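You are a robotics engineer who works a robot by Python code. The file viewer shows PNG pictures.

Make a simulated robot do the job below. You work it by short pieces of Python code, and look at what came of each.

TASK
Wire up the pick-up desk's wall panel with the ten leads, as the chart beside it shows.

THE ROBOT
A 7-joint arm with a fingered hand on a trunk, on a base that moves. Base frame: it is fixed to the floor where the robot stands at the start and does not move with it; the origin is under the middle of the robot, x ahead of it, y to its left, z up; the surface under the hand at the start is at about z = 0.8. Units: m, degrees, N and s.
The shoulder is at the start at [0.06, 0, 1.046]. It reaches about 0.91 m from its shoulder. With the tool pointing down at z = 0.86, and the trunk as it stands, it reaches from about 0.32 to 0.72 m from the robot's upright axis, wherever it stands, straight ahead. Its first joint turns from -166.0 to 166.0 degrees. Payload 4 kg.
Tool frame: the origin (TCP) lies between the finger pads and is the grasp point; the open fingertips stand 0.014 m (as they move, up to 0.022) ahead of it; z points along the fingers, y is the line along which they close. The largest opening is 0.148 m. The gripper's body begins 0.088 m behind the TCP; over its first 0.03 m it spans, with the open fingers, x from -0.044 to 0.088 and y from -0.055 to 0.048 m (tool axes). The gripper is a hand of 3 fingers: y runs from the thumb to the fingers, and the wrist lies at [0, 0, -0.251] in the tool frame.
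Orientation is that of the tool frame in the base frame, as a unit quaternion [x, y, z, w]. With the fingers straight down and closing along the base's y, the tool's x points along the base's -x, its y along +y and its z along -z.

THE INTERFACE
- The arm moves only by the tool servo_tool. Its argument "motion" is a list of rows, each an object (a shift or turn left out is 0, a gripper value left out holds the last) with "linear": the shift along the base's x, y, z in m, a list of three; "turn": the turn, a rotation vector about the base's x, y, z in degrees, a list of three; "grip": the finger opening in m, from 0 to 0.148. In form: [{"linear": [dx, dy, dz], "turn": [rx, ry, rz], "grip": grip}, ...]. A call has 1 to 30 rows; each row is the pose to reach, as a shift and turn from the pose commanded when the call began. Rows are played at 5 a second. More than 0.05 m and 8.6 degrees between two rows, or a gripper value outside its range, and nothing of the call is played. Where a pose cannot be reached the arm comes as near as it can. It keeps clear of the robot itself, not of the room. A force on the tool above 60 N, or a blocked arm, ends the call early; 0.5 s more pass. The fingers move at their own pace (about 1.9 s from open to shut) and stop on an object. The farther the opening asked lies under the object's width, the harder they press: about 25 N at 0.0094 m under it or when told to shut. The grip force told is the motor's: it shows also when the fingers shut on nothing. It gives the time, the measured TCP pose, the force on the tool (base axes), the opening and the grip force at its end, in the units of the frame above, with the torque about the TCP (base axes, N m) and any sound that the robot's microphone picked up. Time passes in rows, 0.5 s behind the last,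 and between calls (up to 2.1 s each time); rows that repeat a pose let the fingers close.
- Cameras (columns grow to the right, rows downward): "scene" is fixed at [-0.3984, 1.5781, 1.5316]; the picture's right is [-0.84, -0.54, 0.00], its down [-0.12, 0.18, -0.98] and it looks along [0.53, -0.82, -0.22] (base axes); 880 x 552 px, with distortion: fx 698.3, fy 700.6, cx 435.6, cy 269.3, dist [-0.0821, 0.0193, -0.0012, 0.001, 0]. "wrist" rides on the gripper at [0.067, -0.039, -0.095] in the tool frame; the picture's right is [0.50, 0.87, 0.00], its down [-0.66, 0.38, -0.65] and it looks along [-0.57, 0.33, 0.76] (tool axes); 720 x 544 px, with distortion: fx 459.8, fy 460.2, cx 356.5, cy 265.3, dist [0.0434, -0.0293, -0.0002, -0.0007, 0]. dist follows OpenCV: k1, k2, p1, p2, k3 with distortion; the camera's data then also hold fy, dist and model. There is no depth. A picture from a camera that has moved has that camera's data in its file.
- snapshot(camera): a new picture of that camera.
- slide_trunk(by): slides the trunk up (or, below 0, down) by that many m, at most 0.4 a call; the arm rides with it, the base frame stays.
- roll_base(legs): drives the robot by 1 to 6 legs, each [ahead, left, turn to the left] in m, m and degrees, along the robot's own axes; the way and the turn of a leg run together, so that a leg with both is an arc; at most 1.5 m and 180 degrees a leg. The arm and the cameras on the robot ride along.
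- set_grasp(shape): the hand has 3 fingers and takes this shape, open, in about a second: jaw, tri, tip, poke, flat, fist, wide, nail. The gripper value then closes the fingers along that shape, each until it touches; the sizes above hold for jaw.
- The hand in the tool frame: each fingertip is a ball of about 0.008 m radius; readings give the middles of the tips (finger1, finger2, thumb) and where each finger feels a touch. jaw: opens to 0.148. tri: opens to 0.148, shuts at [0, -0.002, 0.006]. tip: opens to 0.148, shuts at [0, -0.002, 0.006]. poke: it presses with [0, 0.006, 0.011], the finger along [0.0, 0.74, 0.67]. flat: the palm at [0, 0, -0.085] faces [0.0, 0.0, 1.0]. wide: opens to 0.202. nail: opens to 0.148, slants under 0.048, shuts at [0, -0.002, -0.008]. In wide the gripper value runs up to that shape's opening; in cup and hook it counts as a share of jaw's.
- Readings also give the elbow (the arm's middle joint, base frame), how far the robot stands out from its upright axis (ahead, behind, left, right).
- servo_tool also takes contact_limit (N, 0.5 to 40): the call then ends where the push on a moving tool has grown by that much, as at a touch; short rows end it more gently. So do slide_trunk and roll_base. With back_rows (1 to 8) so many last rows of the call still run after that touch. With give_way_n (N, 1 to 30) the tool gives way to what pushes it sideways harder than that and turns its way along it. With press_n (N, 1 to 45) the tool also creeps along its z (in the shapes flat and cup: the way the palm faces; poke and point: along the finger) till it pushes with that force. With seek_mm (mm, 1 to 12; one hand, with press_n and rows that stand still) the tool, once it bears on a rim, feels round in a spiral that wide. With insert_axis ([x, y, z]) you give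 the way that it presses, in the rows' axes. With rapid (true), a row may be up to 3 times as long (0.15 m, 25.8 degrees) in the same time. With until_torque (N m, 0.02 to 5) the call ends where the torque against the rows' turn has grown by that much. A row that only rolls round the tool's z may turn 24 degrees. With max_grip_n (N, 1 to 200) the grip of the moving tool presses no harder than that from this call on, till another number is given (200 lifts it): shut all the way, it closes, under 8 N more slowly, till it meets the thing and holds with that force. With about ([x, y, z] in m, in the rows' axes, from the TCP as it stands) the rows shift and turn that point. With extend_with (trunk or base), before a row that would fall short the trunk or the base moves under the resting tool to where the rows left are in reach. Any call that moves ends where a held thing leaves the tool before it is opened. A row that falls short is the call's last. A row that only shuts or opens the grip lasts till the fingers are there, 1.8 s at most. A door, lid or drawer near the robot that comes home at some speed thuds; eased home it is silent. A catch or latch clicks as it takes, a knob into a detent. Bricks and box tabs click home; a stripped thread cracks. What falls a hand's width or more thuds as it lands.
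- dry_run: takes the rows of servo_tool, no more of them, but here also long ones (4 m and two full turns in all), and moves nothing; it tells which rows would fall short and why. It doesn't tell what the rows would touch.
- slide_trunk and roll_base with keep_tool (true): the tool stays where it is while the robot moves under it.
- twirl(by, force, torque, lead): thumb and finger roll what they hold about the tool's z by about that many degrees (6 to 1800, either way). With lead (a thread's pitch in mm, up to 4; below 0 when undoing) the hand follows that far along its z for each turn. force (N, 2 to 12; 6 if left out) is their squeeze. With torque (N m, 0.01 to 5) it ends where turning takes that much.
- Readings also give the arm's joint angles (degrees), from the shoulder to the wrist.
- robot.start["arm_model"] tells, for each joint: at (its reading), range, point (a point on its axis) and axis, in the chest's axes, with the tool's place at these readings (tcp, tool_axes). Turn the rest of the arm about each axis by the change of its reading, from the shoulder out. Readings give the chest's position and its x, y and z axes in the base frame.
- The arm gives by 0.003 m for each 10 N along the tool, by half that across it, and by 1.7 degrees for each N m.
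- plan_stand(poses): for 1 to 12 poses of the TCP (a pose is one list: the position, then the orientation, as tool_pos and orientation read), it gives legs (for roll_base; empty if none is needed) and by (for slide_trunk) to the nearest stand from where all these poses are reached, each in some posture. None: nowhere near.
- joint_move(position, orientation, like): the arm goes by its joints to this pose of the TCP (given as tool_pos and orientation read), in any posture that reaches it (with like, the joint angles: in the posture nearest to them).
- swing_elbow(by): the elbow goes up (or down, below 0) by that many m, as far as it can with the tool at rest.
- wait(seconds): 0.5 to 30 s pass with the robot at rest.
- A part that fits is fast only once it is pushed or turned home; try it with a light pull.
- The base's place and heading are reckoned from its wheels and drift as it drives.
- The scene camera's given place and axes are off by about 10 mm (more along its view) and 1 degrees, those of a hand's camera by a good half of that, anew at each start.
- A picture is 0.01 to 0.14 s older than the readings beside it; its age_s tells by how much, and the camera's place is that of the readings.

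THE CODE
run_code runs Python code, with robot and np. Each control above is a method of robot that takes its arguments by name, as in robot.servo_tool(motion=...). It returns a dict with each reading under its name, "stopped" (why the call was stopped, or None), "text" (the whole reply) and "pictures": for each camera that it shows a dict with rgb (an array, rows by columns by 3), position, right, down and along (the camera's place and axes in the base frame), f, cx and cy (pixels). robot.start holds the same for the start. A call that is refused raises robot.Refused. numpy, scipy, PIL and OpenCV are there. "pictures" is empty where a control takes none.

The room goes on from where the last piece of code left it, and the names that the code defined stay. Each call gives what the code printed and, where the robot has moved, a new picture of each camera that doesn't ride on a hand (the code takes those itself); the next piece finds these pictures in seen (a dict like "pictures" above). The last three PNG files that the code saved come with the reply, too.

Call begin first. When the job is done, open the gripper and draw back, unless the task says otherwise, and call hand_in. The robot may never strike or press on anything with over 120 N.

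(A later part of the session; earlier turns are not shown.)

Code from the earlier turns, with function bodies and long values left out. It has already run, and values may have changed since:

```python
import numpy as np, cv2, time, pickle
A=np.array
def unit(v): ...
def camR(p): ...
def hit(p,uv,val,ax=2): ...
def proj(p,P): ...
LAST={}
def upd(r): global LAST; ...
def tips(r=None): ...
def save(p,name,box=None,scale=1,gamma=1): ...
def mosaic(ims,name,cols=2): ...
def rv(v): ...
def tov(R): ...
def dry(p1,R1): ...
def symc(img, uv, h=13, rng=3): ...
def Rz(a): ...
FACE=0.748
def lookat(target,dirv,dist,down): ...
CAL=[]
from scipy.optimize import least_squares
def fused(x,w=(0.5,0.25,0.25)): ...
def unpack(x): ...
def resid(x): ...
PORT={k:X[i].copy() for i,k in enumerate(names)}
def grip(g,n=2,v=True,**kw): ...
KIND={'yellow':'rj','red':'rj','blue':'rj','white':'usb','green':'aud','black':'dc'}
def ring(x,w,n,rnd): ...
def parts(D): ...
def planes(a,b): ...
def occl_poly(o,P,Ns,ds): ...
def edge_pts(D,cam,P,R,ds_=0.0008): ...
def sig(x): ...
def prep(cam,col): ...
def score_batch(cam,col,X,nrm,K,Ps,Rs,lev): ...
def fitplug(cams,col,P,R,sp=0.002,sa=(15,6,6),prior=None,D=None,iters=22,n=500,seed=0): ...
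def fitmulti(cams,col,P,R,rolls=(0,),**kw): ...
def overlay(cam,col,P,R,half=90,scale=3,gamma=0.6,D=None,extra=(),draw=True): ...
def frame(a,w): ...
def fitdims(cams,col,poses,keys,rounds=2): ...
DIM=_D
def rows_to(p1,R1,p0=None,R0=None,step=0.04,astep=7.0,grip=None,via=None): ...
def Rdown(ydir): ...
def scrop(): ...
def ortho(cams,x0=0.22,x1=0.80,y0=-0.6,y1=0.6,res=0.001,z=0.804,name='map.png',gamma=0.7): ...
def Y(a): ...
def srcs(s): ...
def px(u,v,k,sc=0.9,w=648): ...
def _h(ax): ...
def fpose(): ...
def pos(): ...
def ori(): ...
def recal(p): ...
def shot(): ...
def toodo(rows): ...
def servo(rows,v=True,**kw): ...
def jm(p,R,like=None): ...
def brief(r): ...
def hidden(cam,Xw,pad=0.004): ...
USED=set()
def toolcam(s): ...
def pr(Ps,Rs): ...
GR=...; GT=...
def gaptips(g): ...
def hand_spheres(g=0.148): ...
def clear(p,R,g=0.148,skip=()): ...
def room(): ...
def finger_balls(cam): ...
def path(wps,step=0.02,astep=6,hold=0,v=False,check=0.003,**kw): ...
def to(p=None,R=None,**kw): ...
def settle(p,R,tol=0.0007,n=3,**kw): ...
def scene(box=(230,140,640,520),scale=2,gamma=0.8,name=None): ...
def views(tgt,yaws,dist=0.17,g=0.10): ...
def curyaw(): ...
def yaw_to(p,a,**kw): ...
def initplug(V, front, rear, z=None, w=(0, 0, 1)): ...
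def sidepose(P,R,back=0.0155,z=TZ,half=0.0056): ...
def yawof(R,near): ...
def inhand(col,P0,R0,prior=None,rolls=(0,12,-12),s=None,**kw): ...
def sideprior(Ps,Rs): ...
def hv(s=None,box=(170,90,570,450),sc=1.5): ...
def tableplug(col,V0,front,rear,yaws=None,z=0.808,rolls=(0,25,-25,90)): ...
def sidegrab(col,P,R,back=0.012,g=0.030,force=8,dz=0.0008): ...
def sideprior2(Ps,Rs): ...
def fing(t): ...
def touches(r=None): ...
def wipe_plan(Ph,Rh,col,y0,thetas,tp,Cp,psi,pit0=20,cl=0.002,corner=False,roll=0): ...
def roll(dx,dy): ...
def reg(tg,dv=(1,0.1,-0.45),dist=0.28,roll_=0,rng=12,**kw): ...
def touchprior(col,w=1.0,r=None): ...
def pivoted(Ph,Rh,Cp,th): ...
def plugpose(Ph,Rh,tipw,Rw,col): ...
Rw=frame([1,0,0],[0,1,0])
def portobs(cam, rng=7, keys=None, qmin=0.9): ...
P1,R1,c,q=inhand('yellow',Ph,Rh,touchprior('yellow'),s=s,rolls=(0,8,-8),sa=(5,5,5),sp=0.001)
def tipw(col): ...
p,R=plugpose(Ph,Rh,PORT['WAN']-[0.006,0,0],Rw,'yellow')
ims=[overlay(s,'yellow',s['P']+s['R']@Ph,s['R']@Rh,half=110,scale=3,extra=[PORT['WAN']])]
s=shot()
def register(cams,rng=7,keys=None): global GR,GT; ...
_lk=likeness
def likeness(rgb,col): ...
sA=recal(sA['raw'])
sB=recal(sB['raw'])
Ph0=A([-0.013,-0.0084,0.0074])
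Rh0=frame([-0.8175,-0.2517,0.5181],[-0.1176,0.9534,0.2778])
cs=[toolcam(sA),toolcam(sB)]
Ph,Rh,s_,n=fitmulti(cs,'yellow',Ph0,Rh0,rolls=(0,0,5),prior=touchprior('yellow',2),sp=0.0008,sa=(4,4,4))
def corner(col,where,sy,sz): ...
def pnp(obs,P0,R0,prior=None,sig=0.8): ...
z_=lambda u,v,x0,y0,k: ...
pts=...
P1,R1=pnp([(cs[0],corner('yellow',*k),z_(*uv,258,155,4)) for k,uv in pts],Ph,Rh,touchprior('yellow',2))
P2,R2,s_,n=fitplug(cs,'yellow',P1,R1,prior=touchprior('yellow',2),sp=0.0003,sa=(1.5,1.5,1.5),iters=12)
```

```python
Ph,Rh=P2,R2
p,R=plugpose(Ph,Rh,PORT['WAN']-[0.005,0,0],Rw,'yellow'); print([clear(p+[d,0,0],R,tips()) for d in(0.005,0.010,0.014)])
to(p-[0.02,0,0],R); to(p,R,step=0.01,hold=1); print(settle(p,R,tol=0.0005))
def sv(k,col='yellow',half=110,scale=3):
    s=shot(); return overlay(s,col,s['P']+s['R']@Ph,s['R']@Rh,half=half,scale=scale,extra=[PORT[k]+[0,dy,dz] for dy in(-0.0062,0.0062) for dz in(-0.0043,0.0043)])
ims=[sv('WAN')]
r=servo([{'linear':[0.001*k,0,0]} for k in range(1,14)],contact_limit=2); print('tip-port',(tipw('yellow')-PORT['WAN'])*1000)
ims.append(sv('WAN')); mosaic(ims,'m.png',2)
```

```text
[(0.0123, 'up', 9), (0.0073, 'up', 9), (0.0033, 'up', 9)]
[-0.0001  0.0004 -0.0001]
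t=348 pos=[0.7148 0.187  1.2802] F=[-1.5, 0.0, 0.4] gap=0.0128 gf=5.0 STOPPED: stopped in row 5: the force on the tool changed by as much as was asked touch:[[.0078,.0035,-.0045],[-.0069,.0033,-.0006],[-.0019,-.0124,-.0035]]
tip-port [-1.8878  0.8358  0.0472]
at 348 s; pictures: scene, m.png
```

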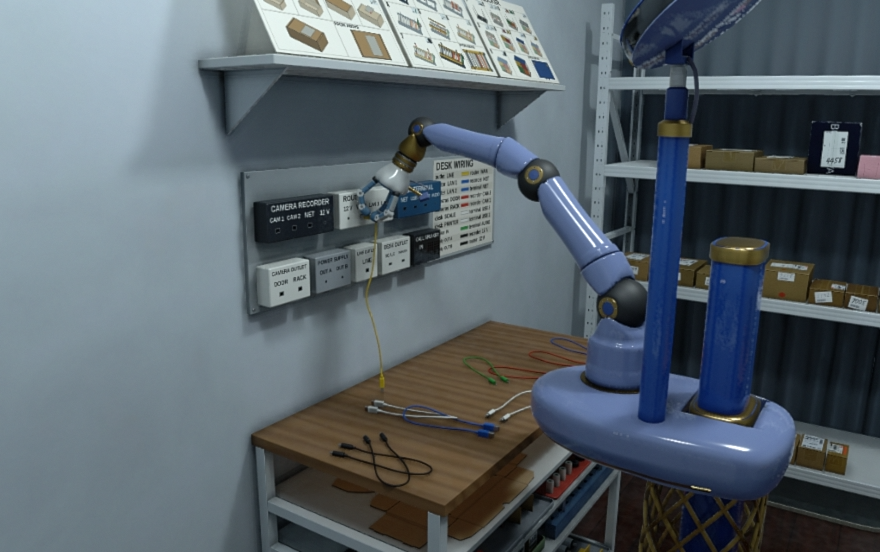

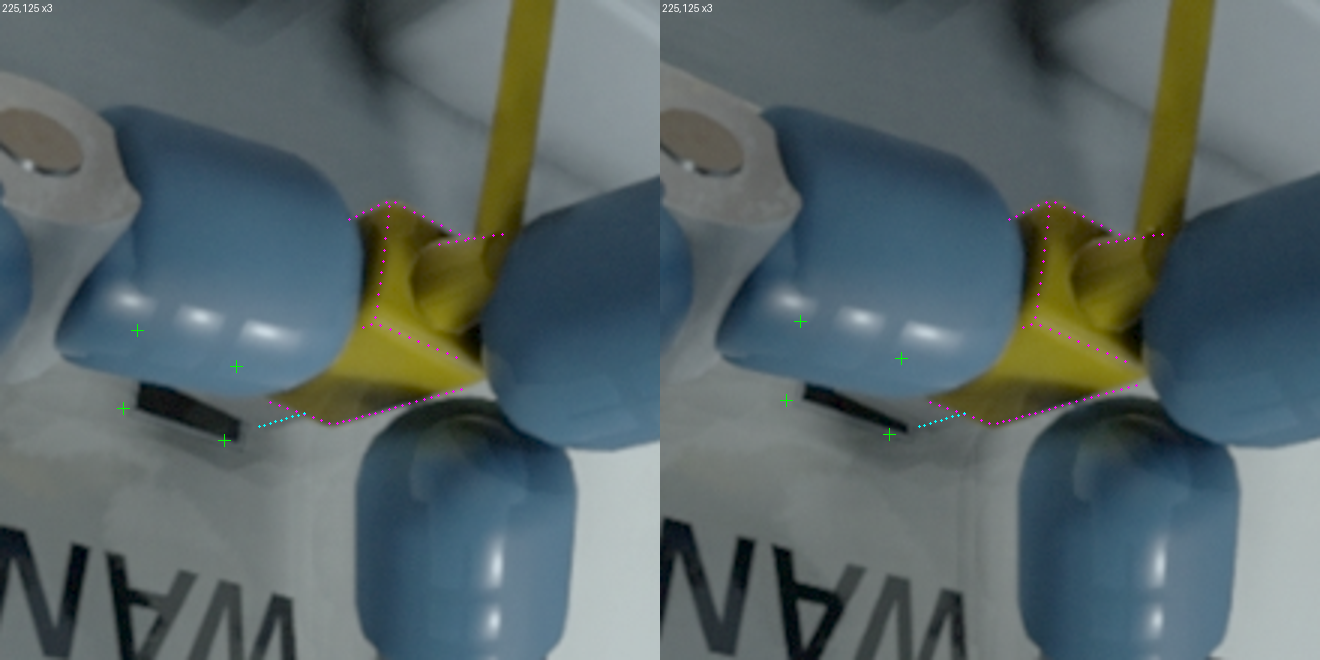

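```python
def step(d,n=5,col='yellow',k='WAN',**kw):
    r=servo([{'linear':list(map(float,d))}]*n,v=False,**kw); F=A(r.get('mean force',r['contact_force']))
    print('tip',((tipw(col)-PORT[k])*1000).round(1),'F',F,'gap',r['finger_gap'],[l for l in r['text'].split('\n') if l.startswith('heard')]); return F
F=step([0,0,0])
for i in range(5):
    F=step([0.0008,0,0])
    if F[0]<-3.5: break
sv('WAN',half=90,scale=4).save('a.png')
```

```text
tip [-1.9  0.8  0. ] F [-0.5  -0.06 -0.25] gap 0.0128 []
tip [-1.7  0.4  0.5] F [-2.19 -0.71 -0.36] gap 0.0128 []
tip [-0.7 -0.1  1. ] F [-4.27 -0.22 -0.29] gap 0.0128 []
at 351 s; pictures: scene, a.png
```

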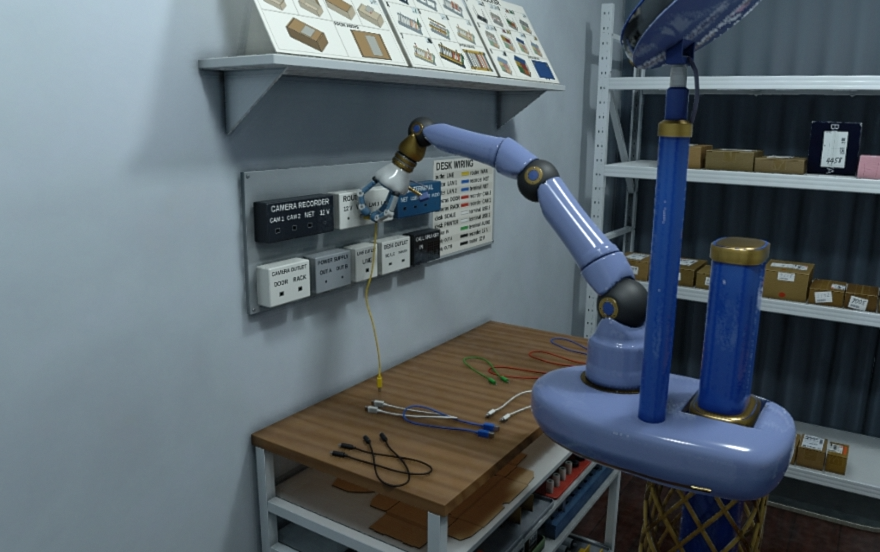

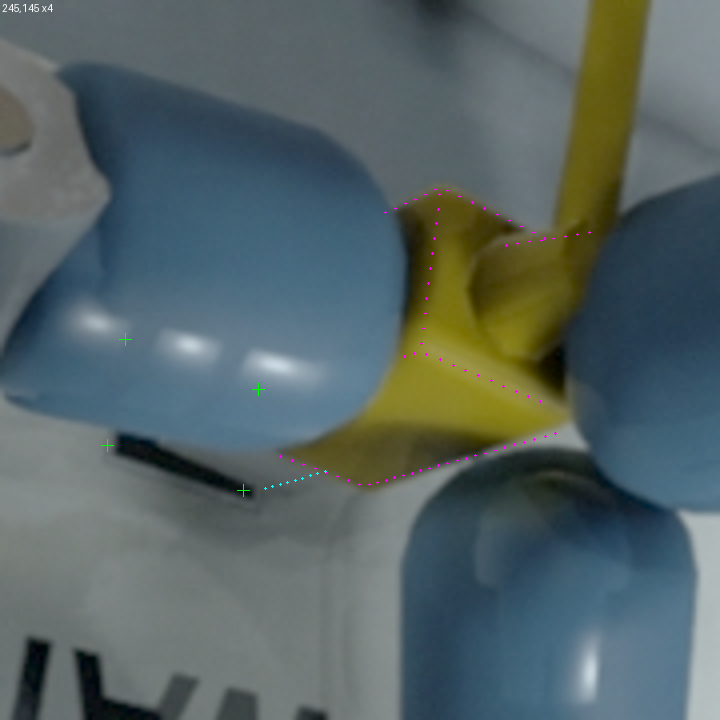

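```python
s=shot()
F=step([-0.0035,0,0])
Pw,Rw_=s['P']+s['R']@Ph,s['R']@Rh
print(s['position'],unit(PORT['WAN']-s['position']))
xf=(Pw+Rw_[:,0]*0.014)[0]-0.0008
for uv in [(115,452),(256,499)]: print((hit(s,z_(*uv,245,145,4),xf,0)-PORT['WAN'])*1000)
for sy in(-1,1): print((Pw+Rw_@corner('yellow','tip',sy,1)-PORT['WAN'])*1000)
print(Rw_)
im=save(CAL[0],None,(360,95,450,160),8,0.6); im2=save(CAL[0],None,(60,95,250,160),5,0.6); mosaic([im,im2],'m.png',2)
print(np.linalg.norm(PORT['LINE']-CAL[0]['position']))
```

```text
tip [-3.9  0.8 -0.5] F [ 0.   -0.08 -0.3 ] gap 0.0128 []
[0.6278 0.1146 1.3266] [ 0.8273  0.4615 -0.3203]
[-1.3112 -6.1272  5.0597]
[-1.3112  6.6413  5.0885]
[-2.5104 -5.3904  4.6275]
[-2.505   6.3096  4.6441]
[[ 1.      0.0005  0.0009]
 [-0.0005  1.     -0.0014]
 [-0.0009  0.0014  1.    ]]
0.2509436226277961
at 352 s; pictures: scene, m.png
```

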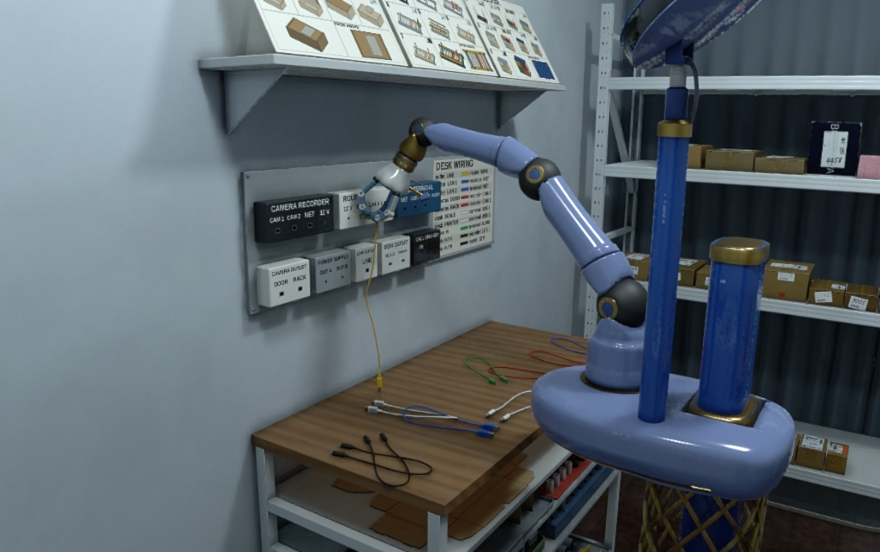

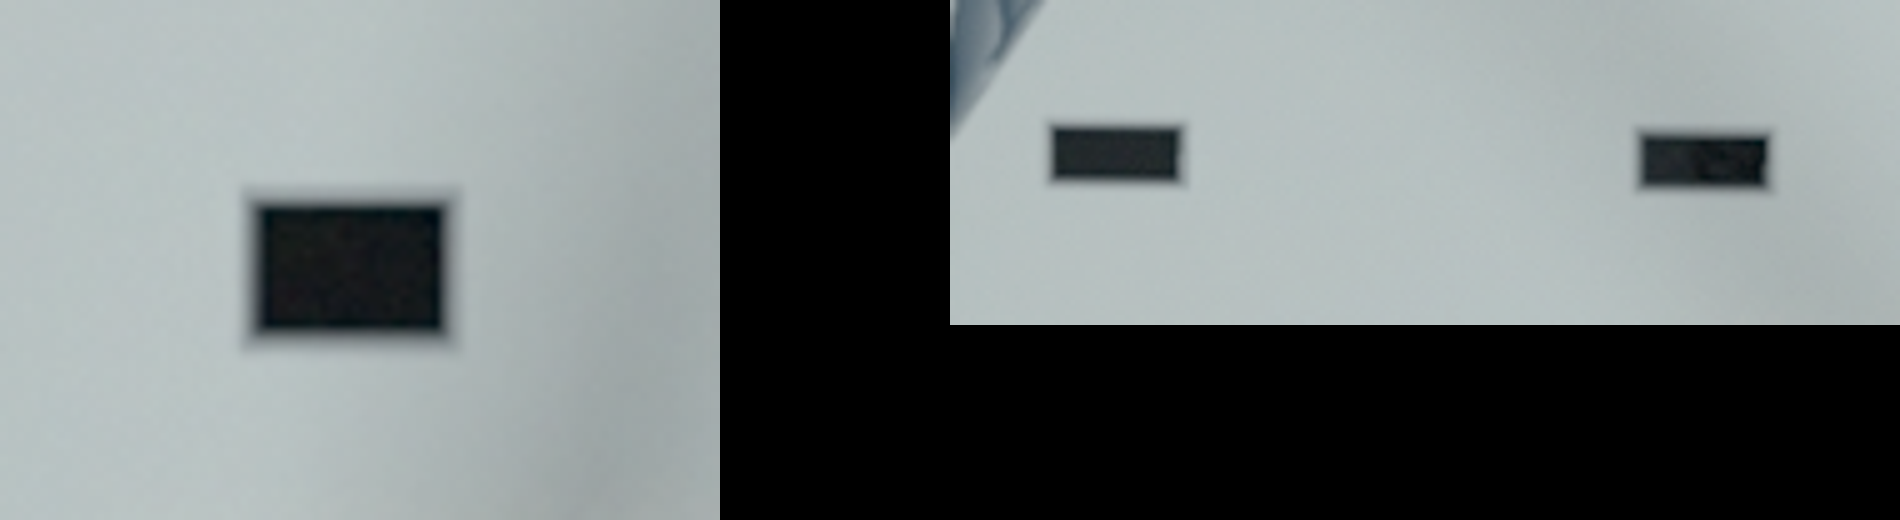

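```python
def probe(k,col,dy,dz,x0=-0.0045,x1=0.004,lim=2.5):
    p,R=plugpose(Ph,Rh,PORT[k]+[x0,dy/1000,dz/1000],Rw,col)
    d=p-pos(); servo([{'linear':[d[0],0,0]}],v=False); settle(p,R,tol=0.0005,n=2)
    n=int((x1-x0)/0.001)
    r=servo([{'linear':[0.001*j,0,0]} for j in range(1,n+1)],contact_limit=lim,v=False) if False else upd(robot.servo_tool(motion=toodo([{'linear':[0.001*j,0,0]} for j in range(1,n+1)]),contact_limit=lim))
    t=(tipw(col)-PORT[k])*1000; print((dy,dz),'tip',t.round(1),'F',r['contact_force'],'stop' if r['stopped'] else 'free',r['finger_gap']); return t,r
for dy,dz in [(0,1.3),(-0.8,0.6),(1.2,0.6),(0.2,-0.5),(-0.8,1.8),(1.2,1.8),(0.2,2.6)]:
    t,r=probe('WAN','yellow',dy,dz)
    if t[0]>1.0 or r['finger_gap']<0.008: break
sv('WAN',half=90,scale=4).save('a.png')
```

```text
(0, 1.3) tip [-1.8  0.2  0.2] F [-2.1, 0.6, -0.2] stop 0.0128
(-0.8, 0.6) tip [-1.5 -1.3  0.7] F [-1.0, 0.0, 0.4] stop 0.0128
(1.2, 0.6) tip [-1.7  0.9  0.6] F [-1.6, -0.5, -0.3] stop 0.0128
(0.2, -0.5) tip [-1.7 -0.5  0.9] F [-1.2, -0.2, -0.9] stop 0.0128
(-0.8, 1.8) tip [-1.6  0.5  1.3] F [-1.9, -0.6, -0.5] stop 0.0128
(1.2, 1.8) tip [-2.5  0.4 -0.1] F [-1.3, 0.5, 0.3] stop 0.0128
(0.2, 2.6) tip [-1.8  0.8  2.7] F [-0.7, -0.7, 0.3] stop 0.0128
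at 374 s; pictures: scene, a.png
```

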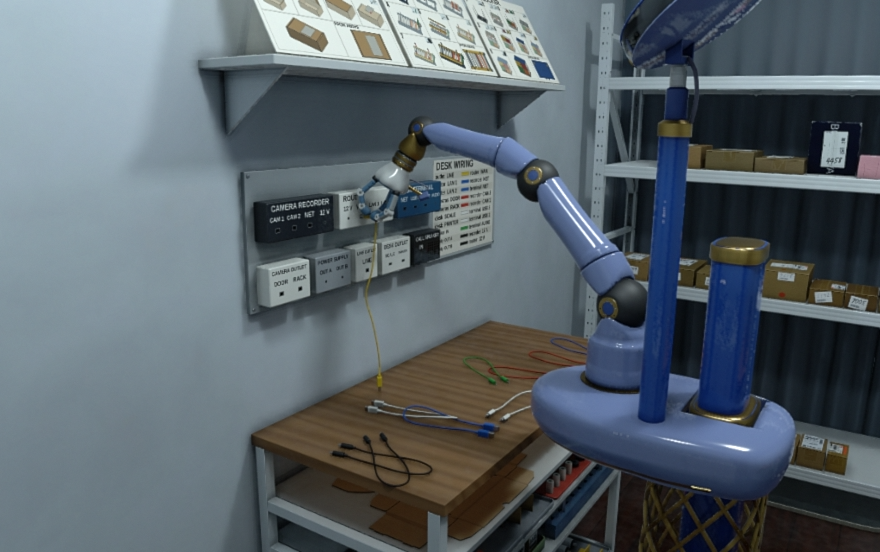

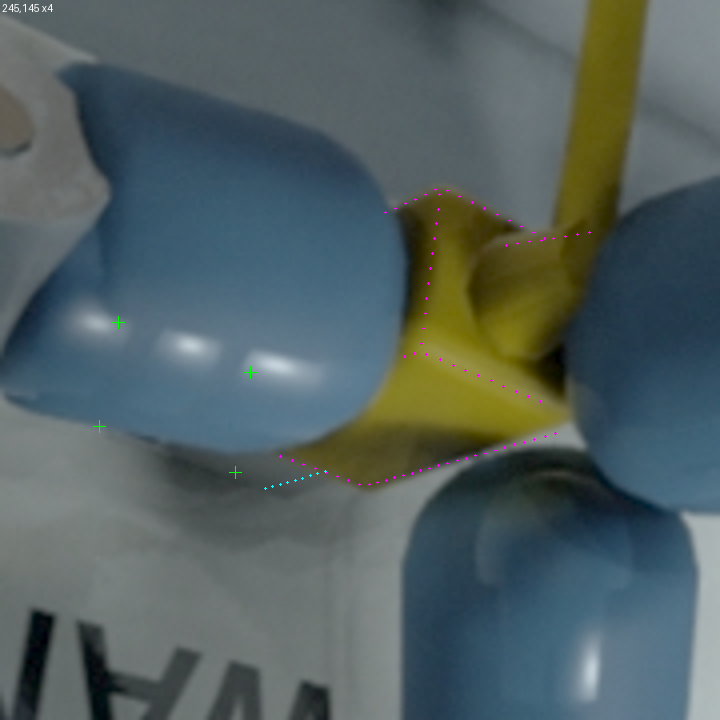

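```python
def ft(n=4):
    Fs=[];Ts=[]
    for i in range(n):
        r=upd(robot.wait(seconds=0.5)); Fs.append(r.get('mean force',r['contact_force'])); Ts.append(r['torque'])
    return np.mean(Fs,0),np.mean(Ts,0)
step([-0.003,0,-0.002]); F0_,T0_=ft(); print(F0_,T0_)
step([0.003,0,0]); step([0.0012,0,0]); F1_,T1_=ft(); print(F1_,T1_); F=F1_-F0_; T=T1_-T0_
print('line of action through',np.cross(F,T)/(F@F),'tip at',tipw('yellow')-pos(), LAST['touch'])
save(shot(),'a.png',gamma=0.7,scale=1.3); scene((330,150,450,250),7,name='b.png')
step([-0.003,0,0])
```

```text
tip [-4.4  1.1 -0.6] F [-0.2   0.31 -0.41] gap 0.0128 []
[ 0.0775 -0.01   -0.355 ] [0.     0.0025 0.005 ]
tip [-2.1  0.9  0. ] F [-0.82 -0.07 -0.16] gap 0.0128 []
tip [-0.4 -0.2  1.8] F [-3.92  0.01 -1.17] gap 0.0128 []
[-3.8025 -0.165  -0.675 ] [0.0225 0.0025 0.0025]
line of action through [ 0.     -0.0011  0.0002] tip at [ 0.0312 -0.0045 -0.0001] [[0.0075, 0.003, -0.0028], [-0.0074, 0.0033, -0.0015], [-0.0021, -0.012, -0.004]]
tip [-2.1 -0.5  1.5] F [-0.18  0.02 -0.18] gap 0.0128 []
at 383 s; pictures: scene, a.png, b.png
```

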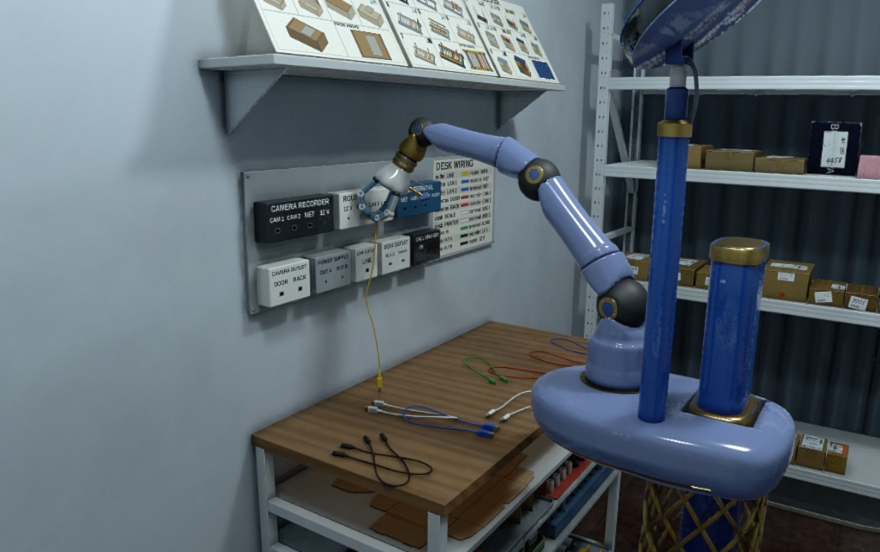

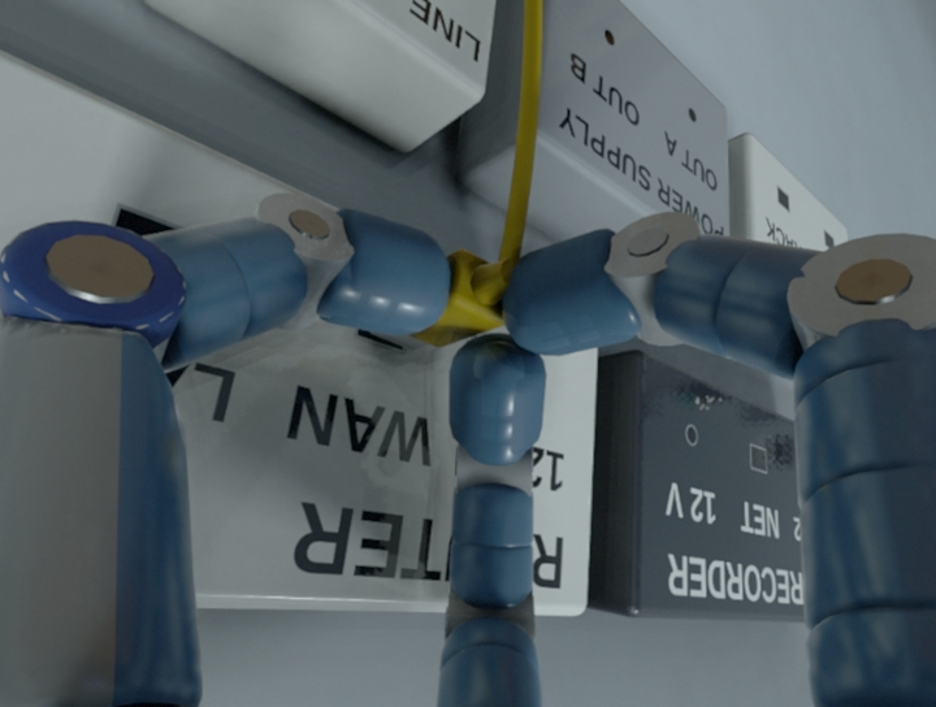

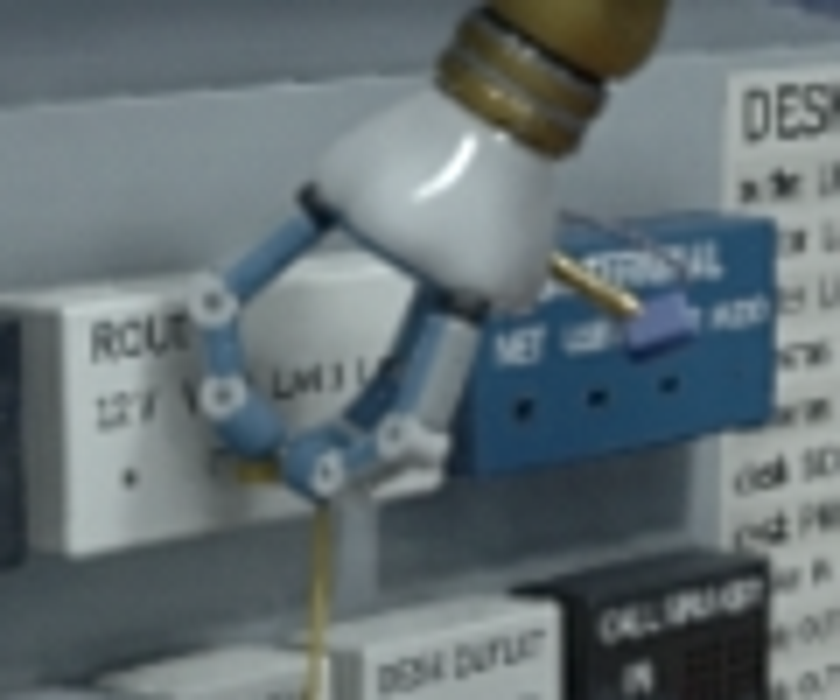

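```python
p,R=plugpose(Ph,Rh,PORT['WAN']+[-0.004,0.0003,0.0006],Rw,'yellow'); print(settle(p,R,tol=0.0004,n=4))
grip(0,max_grip_n=8)
ims=[sv('WAN',half=90,scale=3)]
F=step([0.003,0,0])
for i in range(8):
    F=step([0.0008,0,0])
    if F[0]<-10 or LAST['finger_gap']<0.011: break
ims.append(sv('WAN',half=90,scale=3)); mosaic(ims,'m.png',2); print(brief(LAST))
```

```text
[-0.0009 -0.0006 -0.0016]
t=386 pos=[0.7136 0.1863 1.2822] F=[0.15, -0.02, -0.28] gap=0.0120 gf=7.6 touch:[[.007,.0018,-.0026],[-.005,.0038,-.0014],[-.0029,-.0127,-.0023]]
tip [-1.9  1.   1.9] F [-2.56 -0.15 -0.14] gap 0.0117 []
tip [-2.2 -0.   1.5] F [-4.26 -0.07 -0.01] gap 0.0119 []
tip [-2.  -0.4  1.8] F [-7.23 -0.02 -0.41] gap 0.0124 []
tip [-1.9 -0.3  1.8] F [-9.52 -0.13  0.13] gap 0.0124 []
tip [-1.9 -0.3  1.8] F [-9.91  0.18  0.01] gap 0.0124 []
tip [-1.4 -0.1  1.6] F [-11.92  -0.83  -0.3 ] gap 0.0125 []
t=392 pos=[0.7153 0.186  1.2818] F=[-11.92, -0.83, -0.3] gap=0.0125 gf=7.9 touch:[[.0073,.0029,-.0022],[-.0058,.0032,-.0011],[-.0017,-.0117,-.0039]]
at 392 s; pictures: scene, m.png
```

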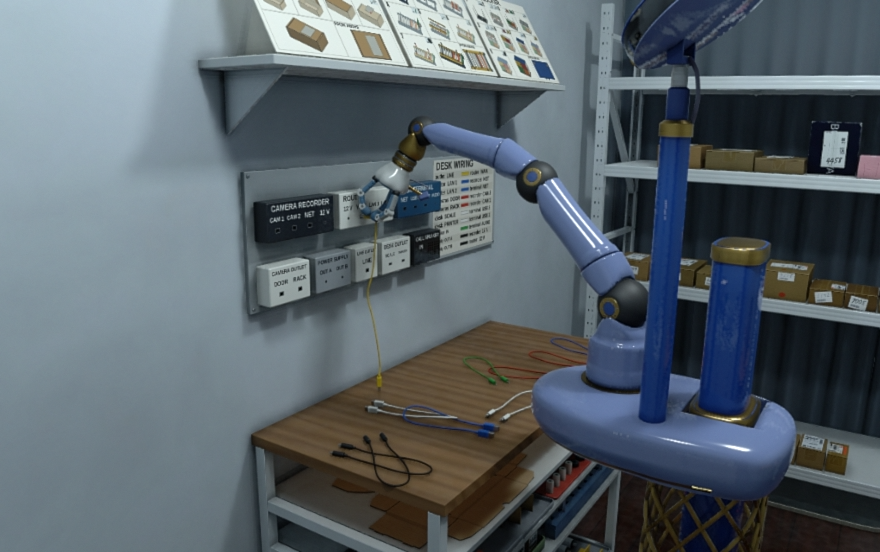

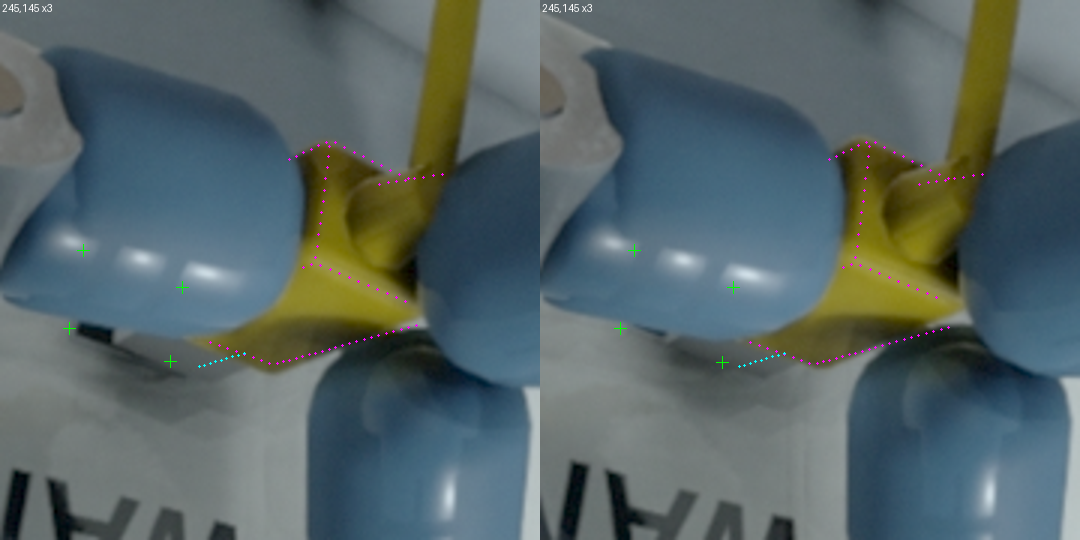

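```python
step([-0.012,0,0]); step([-0.02,0,0])
def faceimg(cam,c,half=0.04,res=0.0002):
    a=np.arange(-half,half,res); G=A(c)+np.stack([np.zeros((len(a),len(a))),*np.meshgrid(-a,-a)],-1)
    U=proj(cam,G.reshape(-1,3)).astype(np.float32).reshape(len(a),len(a),2)
    return cv2.remap(cam['rgb'],U[...,0].copy(),U[...,1].copy(),cv2.INTER_CUBIC)
s0=shot(); g0=cv2.cvtColor(s0['rgb'],cv2.COLOR_RGB2GRAY).astype(np.float32)
mask=np.zeros(g0.shape,np.uint8); mask[290:450,160:320]=1; mask[0:130,200:360]=1; mask[290:450,440:590]=1
pts0=cv2.goodFeaturesToTrack(g0,120,0.05,6,mask=mask); X0=hit(s0,pts0.reshape(-1,2),FACE,0)
def track(s):
    g=cv2.cvtColor(s['rgb'],cv2.COLOR_RGB2GRAY); p1,st,er_=cv2.calcOpticalFlowPyrLK(g0.astype(np.uint8),g,pts0,None,winSize=(15,15),maxLevel=2)
    ok=st.ravel()>0; u=p1.reshape(-1,2)[ok]; Xk=X0[ok]
    f=lambda x:(proj(s0,(Xk-s0['P']-x[:3]/1000)@rv(x[3:])+s0['P'])-u).ravel()
    return least_squares(f,np.zeros(6),loss='cauchy',f_scale=0.2).x
cmd=np.zeros(3)
for d in [(0,0,0)]+[(0,0,-0.4)]*4+[(0,0,0.4)]*4+[(0,0.5,0)]*3+[(0,-0.5,0)]*3+[(0,0,-3),(0,0,3),(0,3,0),(0,-3,0),(3,0,0),(-3,0,0)]:
    servo([{'linear':list(A(d)/1000)}]*2,v=False); cmd+=d; s=shot(); x=track(s)
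    print(cmd,'vis',x[:3].round(2),x[3:].round(2),'fused',((s['P']-s0['P'])*1000).round(1))
```

```text
tip [-7.8  1.8  2.4] F [ 0.43 -0.27 -0.79] gap 0.0112 []
tip [-28.6   1.3   2.7] F [-0.58  0.18 -0.36] gap 0.0112 []
[0. 0. 0.] vis [-0.05 -0.03  0.06] [ 0.    0.01 -0.  ] fused [-0.1  0.5  0.1]
[ 0.   0.  -0.4] vis [-0.08 -0.04  0.09] [-0.    0.   -0.02] fused [-0.1 -0.   0.1]
[ 0.   0.  -0.8] vis [ 0.24  0.03 -1.34] [ 0.01  0.   -0.01] fused [ 0.   0.6 -1. ]
[ 0.   0.  -1.2] vis [ 0.22  0.04 -1.37] [ 0.   -0.   -0.01] fused [ 0.1  0.6 -1.1]
[ 0.   0.  -1.6] vis [ 0.08 -0.15 -2.18] [ 0.01 -0.   -0.  ] fused [-0.2  0.2 -2. ]
[ 0.   0.  -1.2] vis [ 0.25 -0.13 -2.32] [0.   0.01 0.  ] fused [-0.4  0.2 -2. ]
[ 0.   0.  -0.8] vis [ 0.19 -0.13 -2.27] [ 0.    0.01 -0.  ] fused [-0.4  0.2 -2. ]
[ 0.   0.  -0.4] vis [ 0.36 -0.03 -1.71] [-0.    0.02 -0.  ] fused [-0.1  0.3 -1.4]
[ 0.  0. -0.] vis [ 0.39 -0.08 -1.67] [ 0.01 -0.    0.01] fused [-0.1  0.2 -1.4]
[ 0.   0.5 -0. ] vis [ 0.46 -0.05 -1.13] [ 0.01 -0.01  0.01] fused [ 0.2  0.2 -0.6]
[ 0.  1. -0.] vis [ 0.57 -0.02 -1.06] [0.01 0.   0.  ] fused [ 0.2  0.2 -0.6]
[ 0.   1.5 -0. ] vis [ 0.16  1.   -1.3 ] [-0.   -0.01  0.  ] fused [-0.2  1.3 -1.7]
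[ 0.  1. -0.] vis [ 0.19  0.88 -1.37] [ 0.  0. -0.] fused [-0.2  1.4 -1.6]
[ 0.   0.5 -0. ] vis [ 0.2   0.87 -1.4 ] [ 0.01 -0.01  0.01] fused [-0.2  1.4 -1.6]
[ 0.  0. -0.] vis [ 0.08 -0.59 -1.73] [ 0.02 -0.   -0.  ] fused [-0.3 -0.7 -1.8]
[ 0.  0. -3.] vis [ 0.32 -0.38 -3.96] [0.01 0.02 0.  ] fused [ 0.   0.2 -3.7]
[0. 0. 0.] vis [ 0.37 -0.37 -2.19] [ 0.01 -0.01  0.01] fused [ 0.3  0.3 -1.8]
[0. 3. 0.] vis [ 0.11  1.93 -0.71] [ 0.   -0.01  0.01] fused [-0.1  2.8 -0.6]
[0. 0. 0.] vis [ 0.08 -0.96 -0.54] [ 0.   -0.   -0.02] fused [-0.1 -1.3 -0. ]
[3. 0. 0.] vis [ 3.51 -0.26 -0.91] [0.01 0.06 0.04] fused [ 3.3 -0.2 -0.7]
[0. 0. 0.] vis [ 0.73  0.02 -0.98] [-0.02 -0.06 -0.04] fused [ 0.3  0.4 -0.9]
at 406 s; pictures: scene
```

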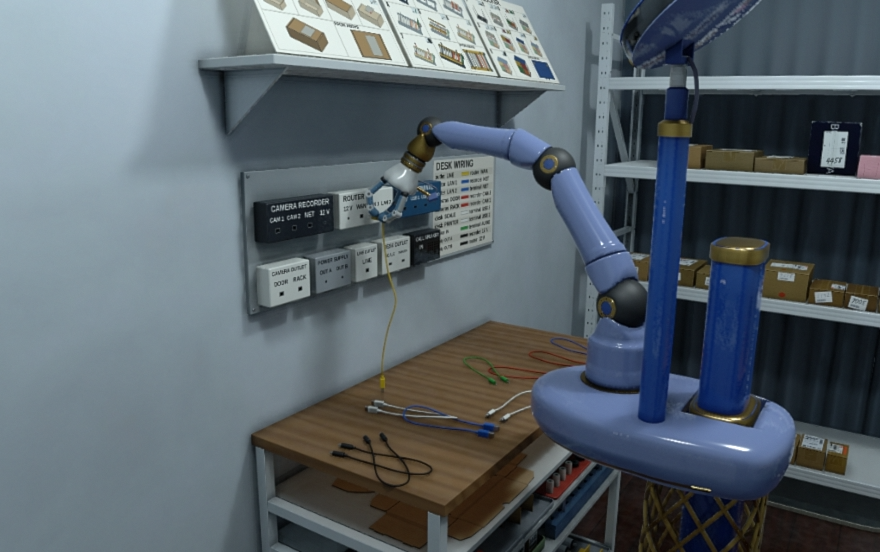

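```python
grip(0,max_grip_n=6)
s=shot(); c=toolcam(s)
P2,R2,s_,n=fitmulti([c],'yellow',Ph,Rh,rolls=(0,0,5),prior=touchprior('yellow',2),sp=0.0006,sa=(3,3,3),iters=16); print(P2,R2[:,0],R2[:,1],s_/n,P2+R2[:,0]*0.014)
mosaic([overlay(c,'yellow',Ph,Rh,half=80,scale=4,draw=False),overlay(c,'yellow',P2,R2,half=80,scale=4)],'m.png',2)
```

```text
t=408 pos=[0.6884 0.1868 1.2821] F=[0.08, -0.13, -0.31] gap=0.0108 gf=6.4 touch:[[.0072,.0011,-.0018],[-.0069,.0019,-.0007],[-.0024,-.0131,-.0019]]
[-0.0144 -0.009   0.0057] [-0.8839 -0.2037  0.4209] [-0.0359  0.927   0.3733] 0.5467993840286794 [-0.0268 -0.0118  0.0116]
at 408 s; pictures: scene, m.png
```

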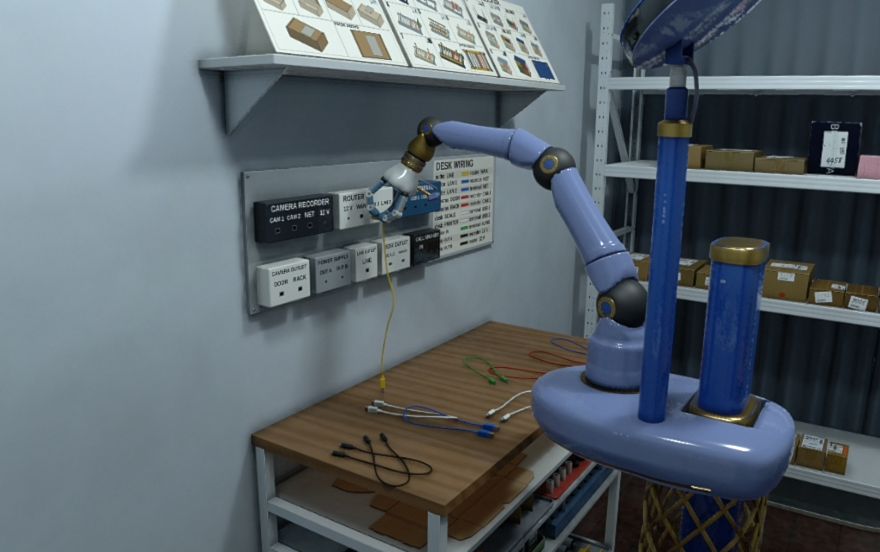

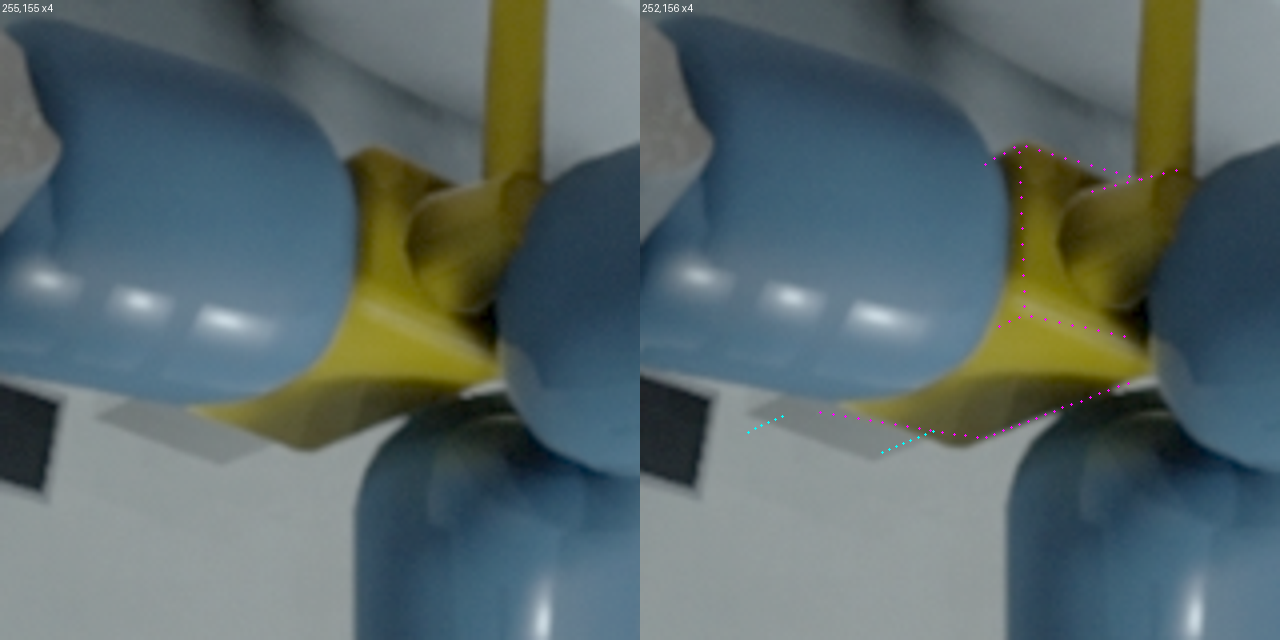

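```python
pts=[(('front',1,1),(306,452)),(('rear',1,1),(507,377)),(('rear',-1,1),(358,303)),(('rear',-1,-1),(372,145)),(('tip',1,1),(222,463)),(('tip',-1,1),(97,417))]
Ph,Rh=pnp([(c,corner('yellow',*k),z_(*uv,255,155,4)) for k,uv in pts],Ph,Rh,touchprior('yellow',0.5)); print(Ph,Rh[:,0],Rh[:,1],Ph+Rh[:,0]*0.014)
ims=[overlay(c,'yellow',Ph,Rh,half=80,scale=3.4)]
p,R=plugpose(Ph,Rh,PORT['WAN']+[-0.005,0.0002,0.0002],Rw,'yellow'); to(p,R,step=0.005,hold=2,contact_limit=3); print((tipw('yellow')-PORT['WAN'])*1000)
ims.append(sv('WAN',half=90,scale=3))
r=servo([{}]*3,press_n=10,seek_mm=3,insert_axis=[float(x) for x in GR.T@A([1.,0,0])]); print((tipw('yellow')-PORT['WAN'])*1000)
ims.append(sv('WAN',half=90,scale=3)); mosaic(ims,'m.png',3)
```

```text
pnp res [ 2.1 -0.1  2.6  0.1 -2.6 -1.2  0.   1.4 -1.1  0.2 -1.4 -0.6]
[-0.0178 -0.0077  0.0104] [-0.8779 -0.2005  0.4348] [-0.1274  0.9732  0.1916] [-0.0301 -0.0105  0.0164]
[-6.134   1.4182  0.0588]
t=426 pos=[0.7224 0.1849 1.2862] F=[-3.89, 0.05, -0.04] gap=0.0054 gf=6.1 STOPPED: stopped in row 3: the held thing left the tool | the tool went since the first touch: [0.0016, -0.001, 0.0036]
[10.2833  0.5749  5.8358]
at 426 s; pictures: scene, m.png
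```

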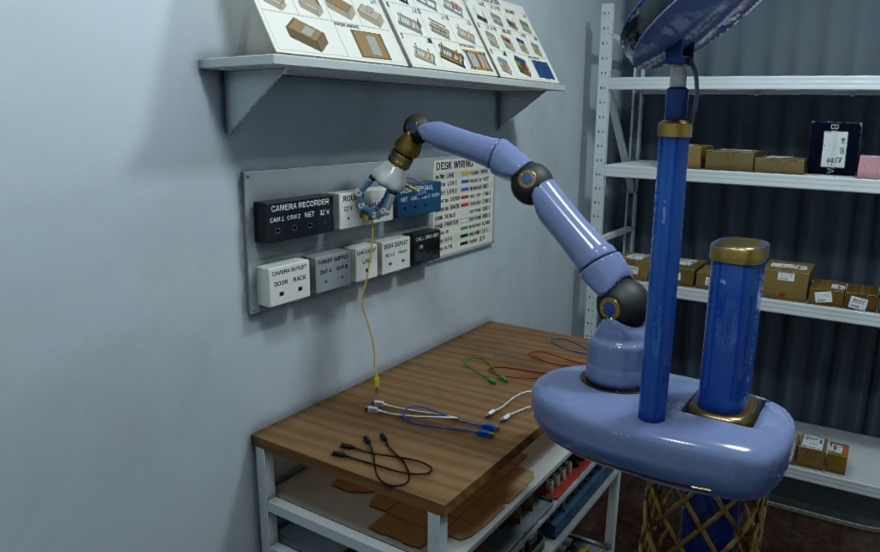

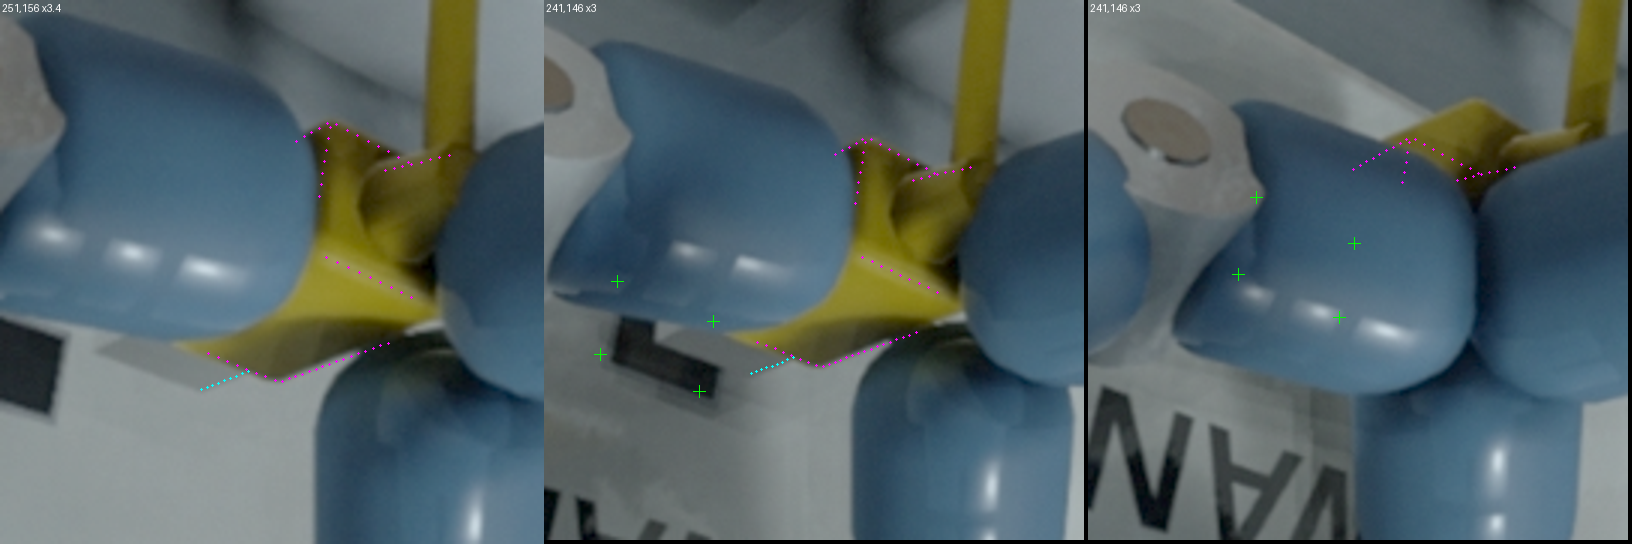

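```python
print(LAST['text'])
servo([{'linear':[-0.001,0,0.002],'grip':0.012},{'linear':[-0.003,0,0.006]},{'linear':[-0.008,0,0.012]},{'linear':[-0.02,0,0.02]},{'linear':[-0.04,0,0.03]}])
r=upd(robot.set_grasp(shape='jaw'))
to(pos()+[-0.06,0,0],check=None)
p,R=lookat(PORT['WAN']+[-0.015,0,0],[1,0.7,-0.15],0.21,[0,0,1]); to(p,R,hold=2,grip=0.11)
s=shot(); save(s,'a.png',(200,130,520,400),3,0.7); scene((330,180,430,420),3,name='b.png')
```

```text
time: 425.9
tool_pos: [0.7218, 0.1819, 1.2858]
orientation: [-0.09, 0.961, 0.079, 0.251]
contact_force: [-0.2, -0.4, 2.2]
mean force: [-3.89, 0.05, -0.04]
torque: [0.0, 0.04, -0.03]
finger_gap: 0.0054
gripper_force: 6.1
shape: nail
fingertips: [[0.006, 0.0045, -0.0097], [-0.0072, 0.0024, -0.0115], [-0.0005, -0.0091, -0.0095]]
joint angles: [12.9, 40.5, 29.8, 37.5, -10.3, 76.0, -95.9]
elbow: [0.3002, 0.1205, 1.3822]
joints allow a turn about the tool's z of: [280.0, -80.0]
the tool went since the first touch: [0.0016, -0.001, 0.0036]
trunk travel left (down, up): [-0.584, 0.006]
robot x, y, heading: [0.0008, 0.1567, -0.5]
stands out: [0.751, 0.299, 0.326, 0.277]
chest position: [0.0007, 0.1593, 1.1491]
chest axes: [[0.9999, -0.0117, 0.0001], [0.0117, 0.9999, 0.0], [-0.0001, 0.0, 1.0]]
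stopped in row 3: the held thing left the tool; the commanded pose is now the measured one
t=428 pos=[0.6827 0.1848 1.3146] F=[-0.1, -0.4, 0.5] gap=0.0119 gf=0.2
at 431 s; pictures: scene, a.png, b.png
```

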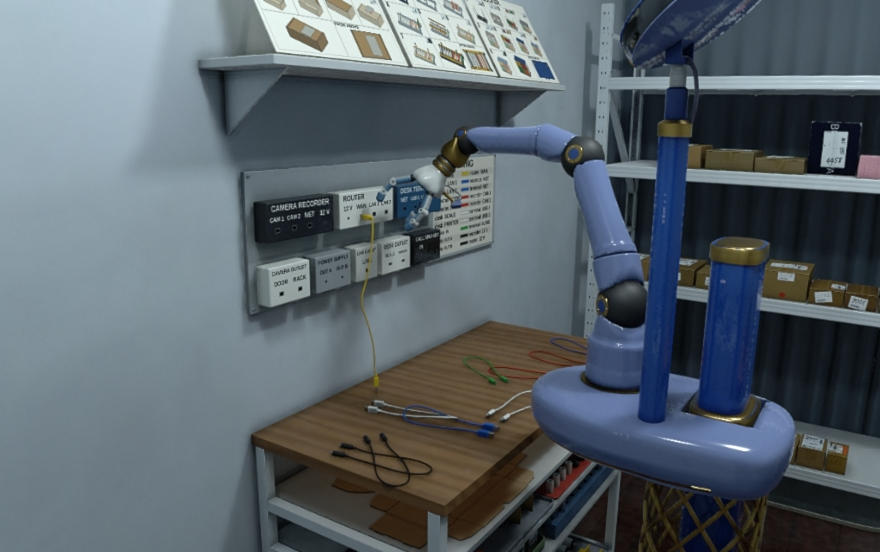

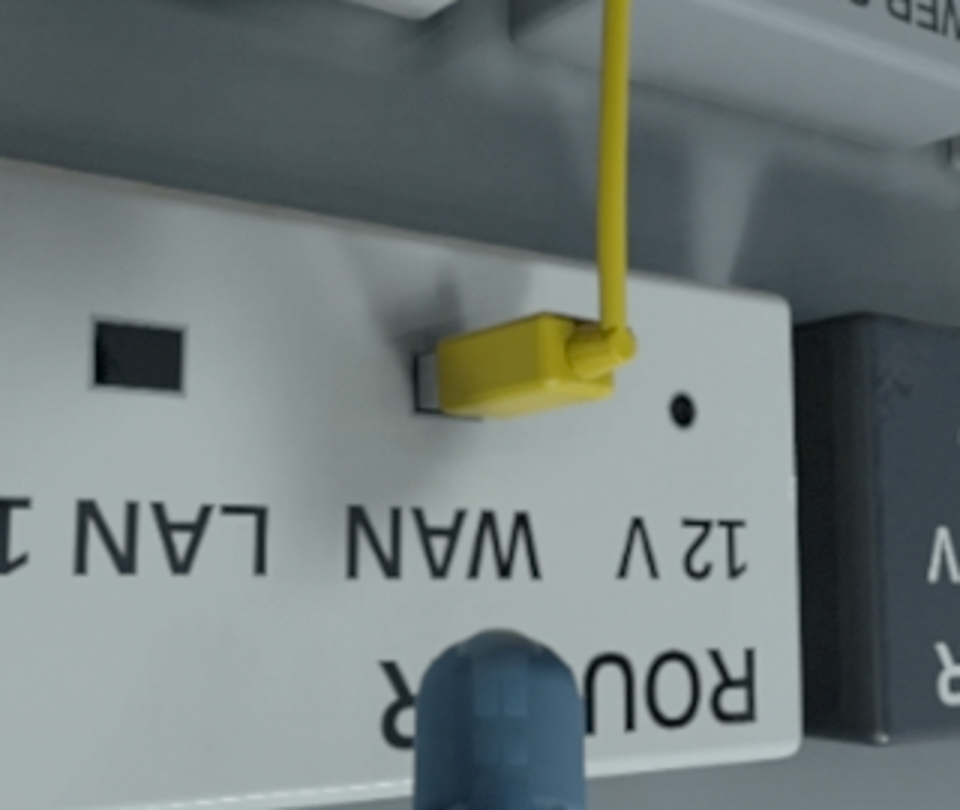

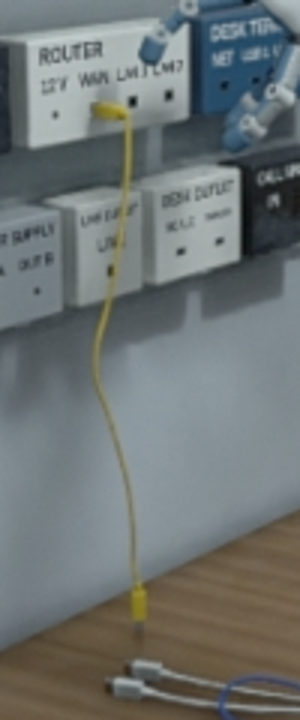

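```python
def Rchuck(zdir,az,updir):
    # tool z along zdir; tool azimuth az (deg) toward updir
    z=unit(zdir); u=A(updir,float); u=unit(u-z*(u@z)); a=np.radians(az); e=A([np.cos(a),np.sin(a),0]); k=A([0,0,1.])
    return np.stack([u,np.cross(z,u),z],1)@np.stack([e,np.cross(k,e),k],1).T
def socketed(k,col,cams,d0=0.004):
    def pr(Ps,Rs):
        tip=Ps+Rs[:,:,0]*0.008; return ((tip[:,1:]-PORT[k][1:])**2).sum(1)/0.0012**2
    D=dict(DIM[KIND[col]]); D['T']=0.003; D['ch']=0.0005
    best=max((fitplug(cams,col,PORT[k]-[d,0,0],frame([1,0,0],[0,1,0]),sp=0.0015,sa=(2,2,2),prior=pr,D=D,iters=16,n=300) for d in (0.001,d0,0.008)),key=lambda o:o[2])
    P,R=best[:2]; print(k,'shoulder-port',((P-PORT[k])*1000).round(1),R[:,0].round(2)); return P,R
P,R=socketed('WAN','yellow',[s]); overlay(s,'yellow',P,R,half=70,scale=4).save('a.png')
for az in (30,270,150):
    Rr=Rchuck([1,0,0],az,[0,0,1]); print(az,tov(Rr@ori().T),dry([0.64,0.18,1.28],Rr).split('\n')[0])
print(LAST['joint angles'])
```

```text
WAN shoulder-port [-7.3  0.8 -0.6] [ 1.   -0.08  0.05]
30 [122.1675   6.8568 -71.0549] every row is in reach
270 [-94.3591 -59.0083  26.8768] every row is in reach
150 [ 14.6154 -46.4453 -33.1437] every row is in reach
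[38.6, 24.2, 36.0, 71.2, 16.8, 58.4, -109.5]
at 431 s; pictures: scene, a.png
```

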